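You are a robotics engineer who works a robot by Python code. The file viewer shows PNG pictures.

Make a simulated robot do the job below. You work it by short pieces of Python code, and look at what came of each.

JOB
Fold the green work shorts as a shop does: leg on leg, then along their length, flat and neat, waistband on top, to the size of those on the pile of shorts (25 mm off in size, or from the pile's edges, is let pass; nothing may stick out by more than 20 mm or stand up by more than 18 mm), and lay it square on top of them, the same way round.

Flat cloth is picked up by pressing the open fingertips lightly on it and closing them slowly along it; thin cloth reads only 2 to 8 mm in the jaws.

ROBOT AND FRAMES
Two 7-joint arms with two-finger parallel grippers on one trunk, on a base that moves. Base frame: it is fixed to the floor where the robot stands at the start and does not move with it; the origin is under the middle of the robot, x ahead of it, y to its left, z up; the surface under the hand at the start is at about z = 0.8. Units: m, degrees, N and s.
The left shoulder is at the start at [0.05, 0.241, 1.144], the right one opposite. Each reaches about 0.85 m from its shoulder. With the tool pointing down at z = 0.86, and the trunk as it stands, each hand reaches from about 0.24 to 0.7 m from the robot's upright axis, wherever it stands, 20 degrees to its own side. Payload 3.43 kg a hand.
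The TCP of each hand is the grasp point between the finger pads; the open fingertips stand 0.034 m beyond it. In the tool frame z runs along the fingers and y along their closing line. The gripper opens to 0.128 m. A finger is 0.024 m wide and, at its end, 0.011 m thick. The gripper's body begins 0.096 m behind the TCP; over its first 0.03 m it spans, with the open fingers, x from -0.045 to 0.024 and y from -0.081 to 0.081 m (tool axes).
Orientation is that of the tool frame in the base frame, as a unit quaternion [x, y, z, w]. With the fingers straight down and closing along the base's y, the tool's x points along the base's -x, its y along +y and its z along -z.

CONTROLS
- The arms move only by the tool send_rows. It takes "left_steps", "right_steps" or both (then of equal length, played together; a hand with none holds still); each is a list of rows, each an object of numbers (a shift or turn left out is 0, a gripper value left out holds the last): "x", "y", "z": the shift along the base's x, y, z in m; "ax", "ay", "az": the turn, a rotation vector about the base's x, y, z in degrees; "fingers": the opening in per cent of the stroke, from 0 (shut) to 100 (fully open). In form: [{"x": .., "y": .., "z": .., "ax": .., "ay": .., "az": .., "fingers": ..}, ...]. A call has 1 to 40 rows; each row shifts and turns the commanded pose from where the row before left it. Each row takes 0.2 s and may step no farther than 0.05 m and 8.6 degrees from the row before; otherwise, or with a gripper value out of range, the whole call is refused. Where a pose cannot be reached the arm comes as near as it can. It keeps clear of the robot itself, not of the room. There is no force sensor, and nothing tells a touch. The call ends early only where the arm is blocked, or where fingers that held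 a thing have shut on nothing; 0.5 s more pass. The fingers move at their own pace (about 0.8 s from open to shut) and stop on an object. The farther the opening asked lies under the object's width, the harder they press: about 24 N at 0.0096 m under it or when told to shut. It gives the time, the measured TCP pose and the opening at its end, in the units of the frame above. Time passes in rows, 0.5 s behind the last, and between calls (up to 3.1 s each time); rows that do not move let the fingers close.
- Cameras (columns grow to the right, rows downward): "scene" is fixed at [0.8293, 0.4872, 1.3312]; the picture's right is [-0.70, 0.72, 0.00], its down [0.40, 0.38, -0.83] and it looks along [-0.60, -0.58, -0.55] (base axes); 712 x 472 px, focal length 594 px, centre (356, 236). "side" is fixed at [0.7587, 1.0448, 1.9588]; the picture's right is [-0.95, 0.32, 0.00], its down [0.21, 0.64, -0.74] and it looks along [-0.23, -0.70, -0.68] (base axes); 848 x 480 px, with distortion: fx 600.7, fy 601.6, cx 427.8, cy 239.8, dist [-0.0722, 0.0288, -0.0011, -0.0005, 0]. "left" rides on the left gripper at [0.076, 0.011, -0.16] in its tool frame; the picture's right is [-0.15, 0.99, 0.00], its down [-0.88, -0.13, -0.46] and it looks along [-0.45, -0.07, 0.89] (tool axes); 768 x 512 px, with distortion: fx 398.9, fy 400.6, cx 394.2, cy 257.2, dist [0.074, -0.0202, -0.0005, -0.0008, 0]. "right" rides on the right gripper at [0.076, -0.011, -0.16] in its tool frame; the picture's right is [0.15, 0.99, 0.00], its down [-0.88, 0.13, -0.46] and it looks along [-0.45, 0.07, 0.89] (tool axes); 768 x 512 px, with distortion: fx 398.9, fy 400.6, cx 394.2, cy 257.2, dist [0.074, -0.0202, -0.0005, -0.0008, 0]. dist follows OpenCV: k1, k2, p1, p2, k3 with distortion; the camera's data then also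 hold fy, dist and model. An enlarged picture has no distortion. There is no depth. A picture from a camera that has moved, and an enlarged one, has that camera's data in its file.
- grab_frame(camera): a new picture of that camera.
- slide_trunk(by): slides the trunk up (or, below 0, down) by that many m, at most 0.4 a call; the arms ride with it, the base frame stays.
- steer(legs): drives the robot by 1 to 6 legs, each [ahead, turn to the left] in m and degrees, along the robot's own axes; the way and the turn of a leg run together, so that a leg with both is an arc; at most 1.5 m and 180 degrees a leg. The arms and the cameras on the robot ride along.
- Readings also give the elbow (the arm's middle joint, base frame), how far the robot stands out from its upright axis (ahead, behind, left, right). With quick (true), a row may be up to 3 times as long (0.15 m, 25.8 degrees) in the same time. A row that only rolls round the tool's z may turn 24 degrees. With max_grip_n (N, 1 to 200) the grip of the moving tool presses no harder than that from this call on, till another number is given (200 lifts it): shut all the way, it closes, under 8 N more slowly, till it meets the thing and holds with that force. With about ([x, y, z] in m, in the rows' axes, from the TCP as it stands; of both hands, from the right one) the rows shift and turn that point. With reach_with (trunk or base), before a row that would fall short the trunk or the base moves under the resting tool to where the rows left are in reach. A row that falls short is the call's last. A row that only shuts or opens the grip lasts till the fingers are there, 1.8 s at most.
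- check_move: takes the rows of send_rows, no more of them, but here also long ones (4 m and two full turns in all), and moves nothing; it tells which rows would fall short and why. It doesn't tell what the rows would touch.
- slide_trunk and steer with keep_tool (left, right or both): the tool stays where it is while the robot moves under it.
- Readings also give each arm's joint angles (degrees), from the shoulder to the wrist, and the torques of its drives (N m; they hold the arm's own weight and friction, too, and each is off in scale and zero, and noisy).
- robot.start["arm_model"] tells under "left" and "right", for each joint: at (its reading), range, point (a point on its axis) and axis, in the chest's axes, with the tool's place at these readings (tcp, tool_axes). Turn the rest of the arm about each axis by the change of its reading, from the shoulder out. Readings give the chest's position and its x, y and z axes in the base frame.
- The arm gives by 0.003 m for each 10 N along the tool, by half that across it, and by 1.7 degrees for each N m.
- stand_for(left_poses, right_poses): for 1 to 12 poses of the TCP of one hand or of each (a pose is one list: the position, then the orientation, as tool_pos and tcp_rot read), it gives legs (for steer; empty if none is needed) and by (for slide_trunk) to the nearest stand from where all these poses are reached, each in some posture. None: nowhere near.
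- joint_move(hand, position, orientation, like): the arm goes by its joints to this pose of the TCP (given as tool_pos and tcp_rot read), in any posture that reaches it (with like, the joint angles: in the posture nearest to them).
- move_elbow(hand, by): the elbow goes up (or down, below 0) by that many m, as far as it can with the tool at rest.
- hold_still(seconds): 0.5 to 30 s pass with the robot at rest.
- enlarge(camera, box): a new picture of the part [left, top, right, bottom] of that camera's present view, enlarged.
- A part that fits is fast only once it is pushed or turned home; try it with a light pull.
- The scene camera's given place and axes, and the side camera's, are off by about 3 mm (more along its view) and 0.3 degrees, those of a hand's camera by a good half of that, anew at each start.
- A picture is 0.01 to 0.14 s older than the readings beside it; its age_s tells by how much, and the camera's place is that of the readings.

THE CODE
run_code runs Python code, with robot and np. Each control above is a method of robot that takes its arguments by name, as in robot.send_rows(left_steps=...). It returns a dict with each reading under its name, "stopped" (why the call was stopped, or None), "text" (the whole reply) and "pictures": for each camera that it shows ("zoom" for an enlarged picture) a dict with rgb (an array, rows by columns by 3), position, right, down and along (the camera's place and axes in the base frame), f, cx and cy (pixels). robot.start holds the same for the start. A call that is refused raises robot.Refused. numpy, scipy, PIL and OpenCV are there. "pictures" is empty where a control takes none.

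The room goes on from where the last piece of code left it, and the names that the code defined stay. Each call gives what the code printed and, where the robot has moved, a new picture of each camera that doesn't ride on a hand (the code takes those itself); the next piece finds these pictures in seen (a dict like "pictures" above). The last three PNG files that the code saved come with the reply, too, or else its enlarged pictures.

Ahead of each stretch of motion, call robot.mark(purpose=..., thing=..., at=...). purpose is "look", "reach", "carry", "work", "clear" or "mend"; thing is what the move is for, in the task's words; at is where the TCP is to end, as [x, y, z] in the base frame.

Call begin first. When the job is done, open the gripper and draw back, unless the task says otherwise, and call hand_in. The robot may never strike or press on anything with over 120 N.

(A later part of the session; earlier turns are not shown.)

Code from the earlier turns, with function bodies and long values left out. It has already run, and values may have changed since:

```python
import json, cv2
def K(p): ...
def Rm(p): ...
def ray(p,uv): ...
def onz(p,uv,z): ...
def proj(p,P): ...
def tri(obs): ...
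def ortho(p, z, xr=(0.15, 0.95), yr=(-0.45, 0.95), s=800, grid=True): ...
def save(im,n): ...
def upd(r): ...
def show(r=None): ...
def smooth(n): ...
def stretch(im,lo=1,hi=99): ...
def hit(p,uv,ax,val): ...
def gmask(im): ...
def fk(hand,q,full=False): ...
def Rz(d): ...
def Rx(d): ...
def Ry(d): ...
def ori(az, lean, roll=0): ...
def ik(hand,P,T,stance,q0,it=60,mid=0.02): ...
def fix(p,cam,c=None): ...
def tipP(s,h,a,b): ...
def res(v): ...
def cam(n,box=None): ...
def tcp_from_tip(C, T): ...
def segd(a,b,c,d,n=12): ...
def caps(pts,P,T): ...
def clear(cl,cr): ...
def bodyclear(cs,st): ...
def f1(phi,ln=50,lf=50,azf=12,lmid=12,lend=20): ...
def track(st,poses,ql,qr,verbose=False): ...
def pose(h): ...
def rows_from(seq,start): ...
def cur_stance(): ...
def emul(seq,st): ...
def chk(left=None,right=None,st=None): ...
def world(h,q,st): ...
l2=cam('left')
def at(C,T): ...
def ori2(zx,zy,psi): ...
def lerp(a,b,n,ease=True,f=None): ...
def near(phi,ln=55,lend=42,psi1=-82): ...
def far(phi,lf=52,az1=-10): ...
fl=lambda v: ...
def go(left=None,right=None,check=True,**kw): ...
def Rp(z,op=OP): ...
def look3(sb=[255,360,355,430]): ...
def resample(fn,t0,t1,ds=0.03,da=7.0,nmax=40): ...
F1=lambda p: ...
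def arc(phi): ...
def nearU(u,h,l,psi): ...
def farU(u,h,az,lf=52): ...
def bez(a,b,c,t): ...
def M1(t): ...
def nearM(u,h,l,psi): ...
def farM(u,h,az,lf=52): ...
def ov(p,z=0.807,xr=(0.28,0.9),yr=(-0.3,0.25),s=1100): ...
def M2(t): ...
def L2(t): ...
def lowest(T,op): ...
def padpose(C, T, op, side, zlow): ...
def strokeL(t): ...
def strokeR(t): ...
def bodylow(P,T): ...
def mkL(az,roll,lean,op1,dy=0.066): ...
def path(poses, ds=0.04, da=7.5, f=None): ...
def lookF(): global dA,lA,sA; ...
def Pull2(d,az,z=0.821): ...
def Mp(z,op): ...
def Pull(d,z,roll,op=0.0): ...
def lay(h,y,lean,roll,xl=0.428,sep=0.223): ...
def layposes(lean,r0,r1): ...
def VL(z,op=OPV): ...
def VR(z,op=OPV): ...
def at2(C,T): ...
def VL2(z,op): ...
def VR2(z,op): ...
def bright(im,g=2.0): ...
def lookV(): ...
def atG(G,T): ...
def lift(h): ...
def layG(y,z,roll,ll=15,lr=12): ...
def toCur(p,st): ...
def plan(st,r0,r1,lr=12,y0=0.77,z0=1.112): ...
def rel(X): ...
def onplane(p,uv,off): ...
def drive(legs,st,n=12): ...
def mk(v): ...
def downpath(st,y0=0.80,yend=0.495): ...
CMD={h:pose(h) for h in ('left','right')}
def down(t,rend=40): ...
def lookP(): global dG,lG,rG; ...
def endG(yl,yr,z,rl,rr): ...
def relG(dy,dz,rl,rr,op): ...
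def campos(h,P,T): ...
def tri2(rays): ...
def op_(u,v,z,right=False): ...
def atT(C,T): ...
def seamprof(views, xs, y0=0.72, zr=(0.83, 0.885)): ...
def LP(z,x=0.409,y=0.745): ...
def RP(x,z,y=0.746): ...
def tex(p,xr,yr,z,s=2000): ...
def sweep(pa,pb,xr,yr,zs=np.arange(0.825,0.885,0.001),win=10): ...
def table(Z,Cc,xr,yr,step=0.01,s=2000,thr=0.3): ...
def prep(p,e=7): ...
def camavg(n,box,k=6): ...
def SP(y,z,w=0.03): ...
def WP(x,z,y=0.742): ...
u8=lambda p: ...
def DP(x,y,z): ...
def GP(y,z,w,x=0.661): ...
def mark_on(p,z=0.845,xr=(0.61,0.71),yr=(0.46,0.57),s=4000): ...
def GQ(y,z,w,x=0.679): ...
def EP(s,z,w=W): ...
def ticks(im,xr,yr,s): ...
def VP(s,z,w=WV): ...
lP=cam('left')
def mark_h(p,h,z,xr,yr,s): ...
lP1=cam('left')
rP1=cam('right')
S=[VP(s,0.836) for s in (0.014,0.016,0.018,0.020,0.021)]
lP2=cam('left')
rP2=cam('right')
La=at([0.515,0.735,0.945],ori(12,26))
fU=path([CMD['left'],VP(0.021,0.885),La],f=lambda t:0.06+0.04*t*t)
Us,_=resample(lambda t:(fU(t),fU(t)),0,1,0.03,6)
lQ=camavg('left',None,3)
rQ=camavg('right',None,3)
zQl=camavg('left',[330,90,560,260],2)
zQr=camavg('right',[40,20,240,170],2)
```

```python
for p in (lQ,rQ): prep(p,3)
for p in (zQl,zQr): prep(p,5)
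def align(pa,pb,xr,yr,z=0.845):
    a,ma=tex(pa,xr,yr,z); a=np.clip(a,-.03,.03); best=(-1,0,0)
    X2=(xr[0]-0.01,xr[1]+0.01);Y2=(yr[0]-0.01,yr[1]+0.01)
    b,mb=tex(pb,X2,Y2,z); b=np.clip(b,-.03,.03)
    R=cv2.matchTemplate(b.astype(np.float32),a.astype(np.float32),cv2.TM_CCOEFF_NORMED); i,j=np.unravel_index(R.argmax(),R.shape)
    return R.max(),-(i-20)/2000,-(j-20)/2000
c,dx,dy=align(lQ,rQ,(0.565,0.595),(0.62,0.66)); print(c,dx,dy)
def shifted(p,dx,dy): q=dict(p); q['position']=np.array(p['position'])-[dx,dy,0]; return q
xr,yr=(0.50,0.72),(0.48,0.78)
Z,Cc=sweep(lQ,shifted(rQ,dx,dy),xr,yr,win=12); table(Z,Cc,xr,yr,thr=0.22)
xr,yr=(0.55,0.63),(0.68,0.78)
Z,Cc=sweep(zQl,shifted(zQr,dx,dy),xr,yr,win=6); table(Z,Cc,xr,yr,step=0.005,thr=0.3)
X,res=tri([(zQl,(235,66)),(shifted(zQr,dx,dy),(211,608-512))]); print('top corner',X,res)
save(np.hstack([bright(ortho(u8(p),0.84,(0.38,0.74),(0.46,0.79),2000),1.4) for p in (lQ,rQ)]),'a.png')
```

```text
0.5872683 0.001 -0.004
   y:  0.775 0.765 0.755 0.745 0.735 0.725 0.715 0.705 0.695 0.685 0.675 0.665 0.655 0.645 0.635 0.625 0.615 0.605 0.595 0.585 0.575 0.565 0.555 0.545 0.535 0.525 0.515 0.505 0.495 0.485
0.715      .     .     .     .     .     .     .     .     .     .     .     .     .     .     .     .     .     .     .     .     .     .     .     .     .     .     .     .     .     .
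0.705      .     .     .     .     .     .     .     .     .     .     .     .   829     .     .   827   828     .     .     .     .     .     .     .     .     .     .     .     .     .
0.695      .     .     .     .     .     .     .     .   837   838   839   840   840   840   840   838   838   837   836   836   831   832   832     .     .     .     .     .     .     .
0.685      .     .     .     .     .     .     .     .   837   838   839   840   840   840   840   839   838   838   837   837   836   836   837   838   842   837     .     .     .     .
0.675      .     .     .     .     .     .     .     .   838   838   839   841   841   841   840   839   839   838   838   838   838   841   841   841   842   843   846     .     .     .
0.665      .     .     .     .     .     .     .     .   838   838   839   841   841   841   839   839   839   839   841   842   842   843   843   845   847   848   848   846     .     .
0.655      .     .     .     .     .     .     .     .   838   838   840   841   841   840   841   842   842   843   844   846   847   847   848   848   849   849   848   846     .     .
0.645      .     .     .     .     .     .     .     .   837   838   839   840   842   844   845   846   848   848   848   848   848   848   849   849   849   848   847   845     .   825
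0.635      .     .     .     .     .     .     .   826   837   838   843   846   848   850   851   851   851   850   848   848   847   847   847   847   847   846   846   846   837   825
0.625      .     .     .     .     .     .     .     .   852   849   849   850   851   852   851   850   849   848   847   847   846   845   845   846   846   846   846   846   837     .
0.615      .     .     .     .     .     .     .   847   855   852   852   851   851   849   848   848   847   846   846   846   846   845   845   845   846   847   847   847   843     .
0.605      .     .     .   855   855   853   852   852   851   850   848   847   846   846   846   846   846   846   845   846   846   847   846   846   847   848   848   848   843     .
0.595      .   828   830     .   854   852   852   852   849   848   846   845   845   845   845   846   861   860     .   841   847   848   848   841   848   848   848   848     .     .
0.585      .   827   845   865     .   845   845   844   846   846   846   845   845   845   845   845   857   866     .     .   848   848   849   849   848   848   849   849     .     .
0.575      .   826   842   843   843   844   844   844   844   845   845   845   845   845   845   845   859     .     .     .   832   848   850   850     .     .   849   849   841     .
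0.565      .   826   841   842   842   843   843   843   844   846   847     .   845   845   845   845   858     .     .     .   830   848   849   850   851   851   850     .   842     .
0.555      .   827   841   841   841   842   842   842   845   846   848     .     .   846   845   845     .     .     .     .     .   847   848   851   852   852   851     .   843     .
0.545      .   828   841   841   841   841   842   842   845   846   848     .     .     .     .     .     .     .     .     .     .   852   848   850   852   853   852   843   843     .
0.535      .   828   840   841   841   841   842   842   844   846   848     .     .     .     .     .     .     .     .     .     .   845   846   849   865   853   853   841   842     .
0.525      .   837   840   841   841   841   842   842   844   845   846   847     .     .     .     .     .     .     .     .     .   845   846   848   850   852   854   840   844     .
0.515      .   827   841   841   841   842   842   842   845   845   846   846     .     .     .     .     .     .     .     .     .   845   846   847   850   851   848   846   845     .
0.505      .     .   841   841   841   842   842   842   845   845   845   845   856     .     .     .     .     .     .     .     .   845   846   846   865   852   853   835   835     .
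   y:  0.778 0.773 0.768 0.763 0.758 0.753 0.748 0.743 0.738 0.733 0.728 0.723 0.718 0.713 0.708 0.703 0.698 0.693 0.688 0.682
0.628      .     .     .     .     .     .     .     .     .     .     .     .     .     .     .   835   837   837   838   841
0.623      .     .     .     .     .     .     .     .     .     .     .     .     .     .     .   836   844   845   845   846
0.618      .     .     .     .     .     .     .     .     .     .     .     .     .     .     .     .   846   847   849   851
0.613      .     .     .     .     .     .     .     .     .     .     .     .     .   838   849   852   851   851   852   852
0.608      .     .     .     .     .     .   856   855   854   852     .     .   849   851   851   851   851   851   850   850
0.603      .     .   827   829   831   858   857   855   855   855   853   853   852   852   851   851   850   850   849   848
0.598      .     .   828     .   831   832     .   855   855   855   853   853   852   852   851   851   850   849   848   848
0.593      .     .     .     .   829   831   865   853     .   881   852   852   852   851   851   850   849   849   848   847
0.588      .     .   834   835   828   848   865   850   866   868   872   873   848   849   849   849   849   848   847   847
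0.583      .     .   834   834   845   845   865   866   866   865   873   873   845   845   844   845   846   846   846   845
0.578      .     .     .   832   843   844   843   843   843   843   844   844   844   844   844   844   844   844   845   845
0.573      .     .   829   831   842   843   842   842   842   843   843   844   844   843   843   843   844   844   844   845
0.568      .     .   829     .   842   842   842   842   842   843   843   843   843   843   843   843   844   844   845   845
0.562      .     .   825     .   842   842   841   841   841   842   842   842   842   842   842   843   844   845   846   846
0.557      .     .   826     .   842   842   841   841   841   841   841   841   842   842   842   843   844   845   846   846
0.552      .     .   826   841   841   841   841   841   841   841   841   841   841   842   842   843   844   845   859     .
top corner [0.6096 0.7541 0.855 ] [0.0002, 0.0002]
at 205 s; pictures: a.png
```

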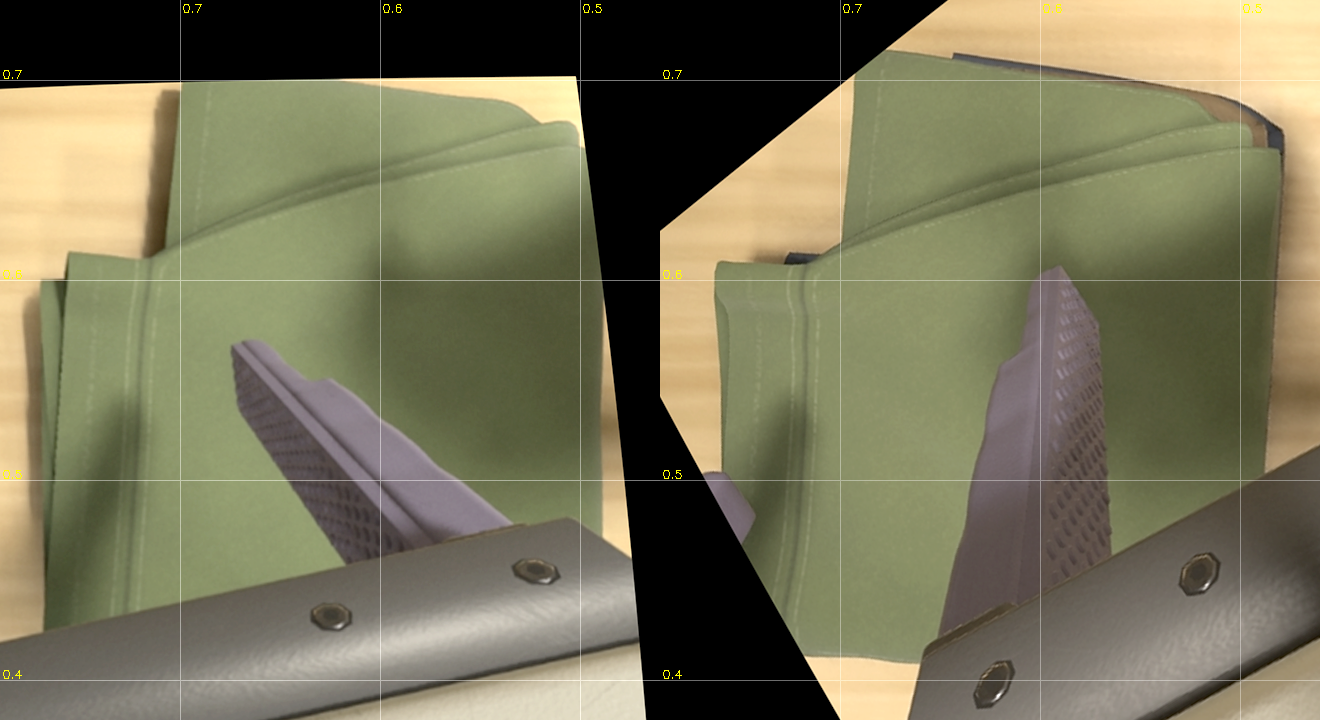

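```python
Lf=at([0.385,0.625,1.03],ori(14,30)); Rf=at([0.53,0.39,1.03],ori(30,24))
fL=path([CMD['left'],Lf],f=lambda t:0.10+0.028*t); fR=path([CMD['right'],Rf],f=lambda t:0.11+0.018*t)
Ls,Rs=resample(lambda t:(fL(t),fR(t)),0,1,0.03,6)
robot.mark(purpose='clear',thing='green work shorts',at=[float(q) for q in Lf[0]])
go(left=Ls,right=Rs)
lR=camavg('left',None,3); rR=camavg('right',None,3); zR=camavg('left',[230,0,610,280],3)
for p in (lR,rR): prep(p,3)
prep(zR,5)
xr,yr=(0.40,0.64),(0.48,0.78)
Z,Cc=sweep(lQ,zR,xr,yr,win=12); table(Z,Cc,xr,yr,thr=0.25)
save(bright(u8(lR)['rgb'],1.3),'a.png'); save(bright(u8(rR)['rgb'],1.3),'b.png')
save(np.hstack([bright(ortho(u8(p),0.84,(0.37,0.74),(0.46,0.79),1800),1.4) for p in (l2,zR)]),'c.png')
```

```text
left err mm [ 0.4  0.1 -0. ] deg [-0.04 -0.01 -0.1 ] tip [0.3854 0.6251 1.03  ] w 0.1266 q [100.2, 31.4, -76.5, 115.6, -100.1, 88.3, 60.3] tau [11.4, -0.7, 6.26, -0.9, -0.25, -0.28, 0.06]
right err mm [ 0.9 -0.3  0.9] deg [ 0.18  0.03 -0.21] tip [0.5309 0.3898 1.0309] w 0.1271 q [121.6, 55.9, -96.8, 124.3, 92.2, -90.2, -104.3] tau [9.08, -2.34, 5.85, -4.16, -0.29, -0.02, -0.03]
t 207.1
   y:  0.775 0.765 0.755 0.745 0.735 0.725 0.715 0.705 0.695 0.685 0.675 0.665 0.655 0.645 0.635 0.625 0.615 0.605 0.595 0.585 0.575 0.565 0.555 0.545 0.535 0.525 0.515 0.505 0.495 0.485
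0.635      .     .     .     .     .     .     .   826     .     .     .     .   839     .     .   850   851   851   850   850   850   850   850   850   849   849   848   848     .     .
0.625      .     .     .     .     .     .     .   826   854   855   856   856   855   856   855   853   852   851   850   849   849   849   848   848   848   849   849   849     .     .
0.615      .     .     .     .     .   826   827   851   855   856   856   856   855   853   852   851   850   849   849   849   849   848   848   848   849   849   849   850     .     .
0.605      .     .     .   859   858   856   855   855   855   856   855   851   851   850   849   849   848   848   848   849   849   849   848   848   849   850   850   850     .     .
0.595      .   840   849   858   857   856   855   855   853   851   849   848   848   848   848   848   848   849   849   849   850   851   851   850   850   849   850     .   840     .
0.585      .   848   848   851   850   850   850   850   850   850   849   848   848   848   848   848   848   849   849   849   851   851   852   852   851   850   851   851   840     .
0.575      .   847   847   846   847   847   847   847   848   848   848   848   848   848   848   848   848   848   848   849   850   851   852   852   852   851   852   852   840     .
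0.565      .   846   846   846   846   846   846   846   848   849   850     .   847   848   848   848   847   847   847   847   849   850   852   853   853   852   852   857   841     .
0.555      .   846   846   845   845   845   845   846   848   850   841     .     .   848   848   848   847   848   847   847   848   849   850   853   854   854   853     .   842     .
0.545      .   846   845   844   845   845   845   846   848   849     .     .     .     .     .     .   847   848   847   847   847   848   850   852   854   855   854   854   842     .
0.535      .   846   845   844   845   845   845   846   848   849   850     .     .     .     .     .     .   847   847   847   847   847   849   851   853   855   855     .   842     .
0.525      .   845   845   844   845   845   845   846   848   848   849   849     .     .     .     .     .     .   848   847   846   847   848   850   852   855   855   855   842     .
0.515      .   845   845   844   845   845   845   846   847   848   848   847     .     .     .     .     .     .     .     .   847   847   847   850   851   853   855   855   844     .
0.505      .   844   844   844   845   845   845   846   847   848   848   848   847     .     .     .     .     .     .     .     .   846   847   849   850   853   854     .     .     .
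0.495      .   843   843   844   845   845   845   846   847   848   848   848   847     .     .     .     .     .     .     .     .     .   847   849   849   851   853     .     .     .
0.485      .   842   843   844   844   845   845   846   847   848   848   848   848   847     .     .     .     .     .     .     .     .     .   849   849   851   868     .     .     .
0.475      .   843   844   844   845   845   845   846   847   848   848   848   847   847   847     .     .     .     .     .     .     .     .     .     .     .     .     .     .     .
0.465      .     .   845   845   846   846   846   847   848   848   848   848   847   847   847   847     .     .     .     .     .     .     .     .     .     .     .     .     .     .
0.455      .   846   848   847   848   848   848   848   848   848   849   849   847   847     .     .     .     .     .     .     .     .     .     .     .     .     .     .     .     .
0.445      .   850   850   850   850   850   850   849   849   849     .     .     .     .     .     .     .     .     .     .     .     .     .     .     .     .     .     .     .     .
0.435      .   848   850   850   851   850     .     .     .     .     .     .     .     .     .     .     .     .     .     .     .     .     .     .     .     .     .     .     .     .
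0.425      .     .     .     .     .     .     .     .     .     .     .     .     .     .     .     .     .     .     .     .     .     .     .     .     .     .     .     .     .     .
0.415      .     .     .     .     .     .     .     .     .     .     .     .     .     .     .     .     .     .     .     .     .     .     .     .     .     .     .     .     .     .
0.405      .     .     .     .     .     .     .     .     .     .     .     .     .     .     .     .     .     .     .     .     .     .     .     .     .     .     .     .     .     .
at 207 s; pictures: scene, side, a.png, b.png, c.png
```

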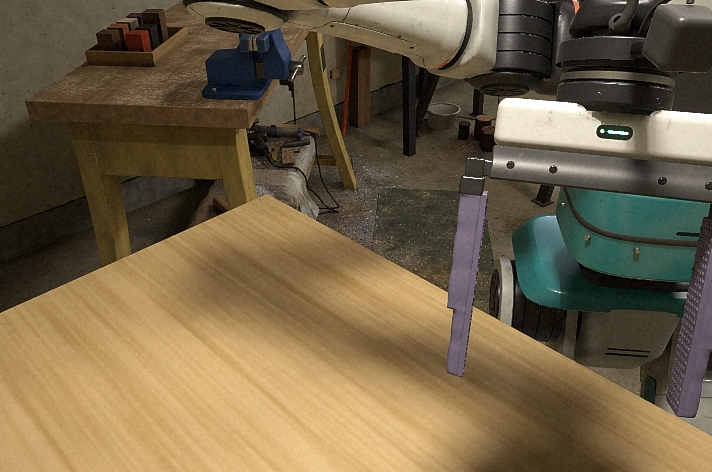

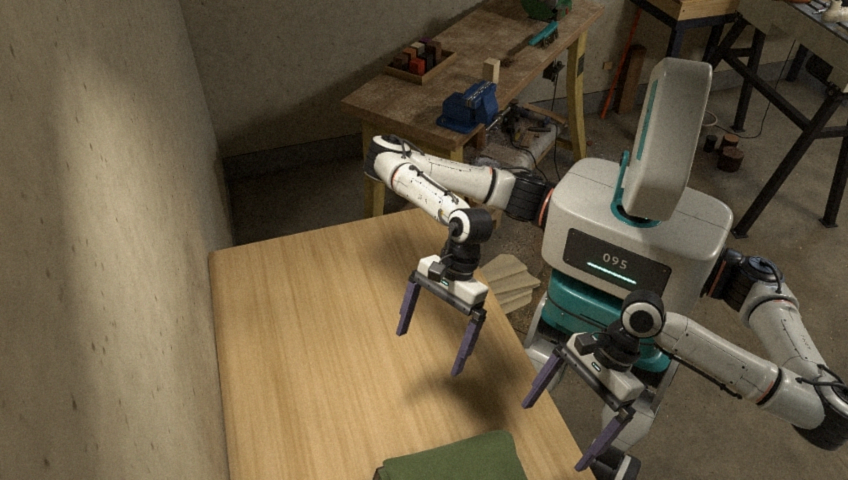

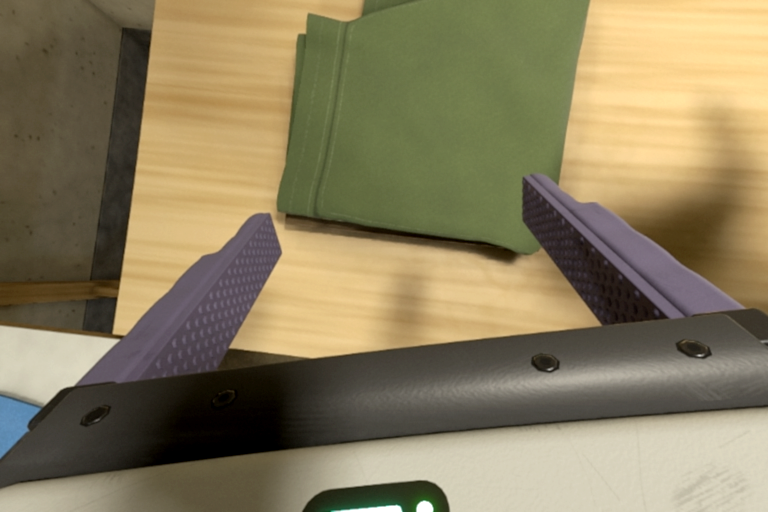

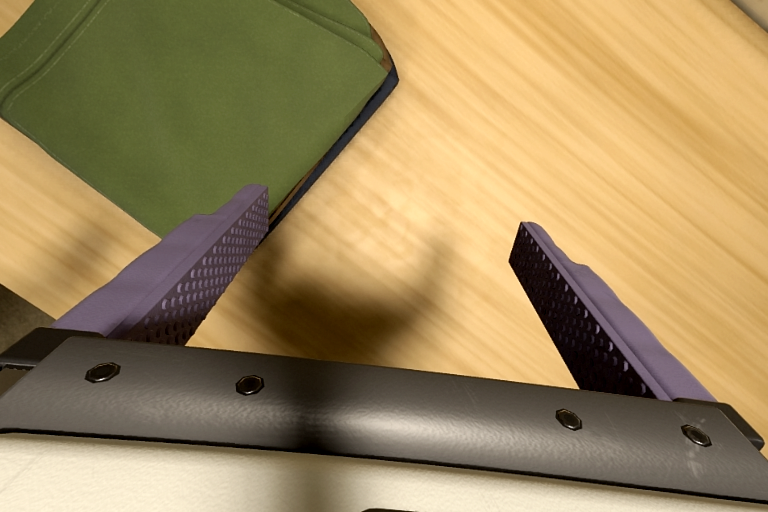

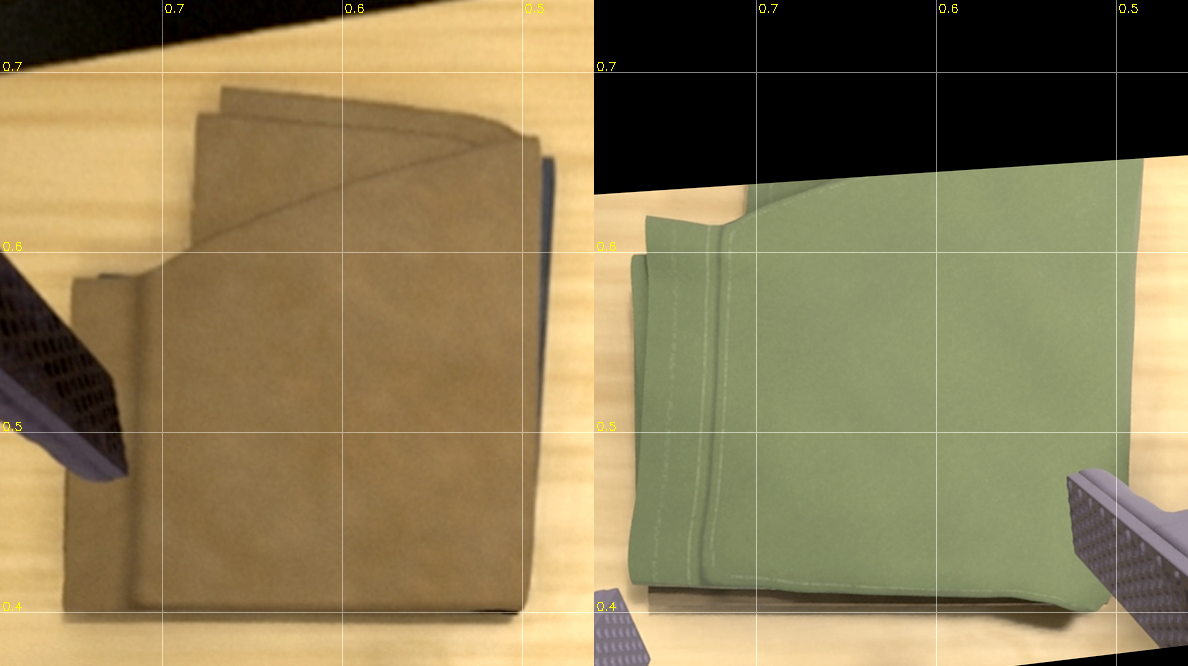

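Request:
hand_in()

```text
Handed in.
```

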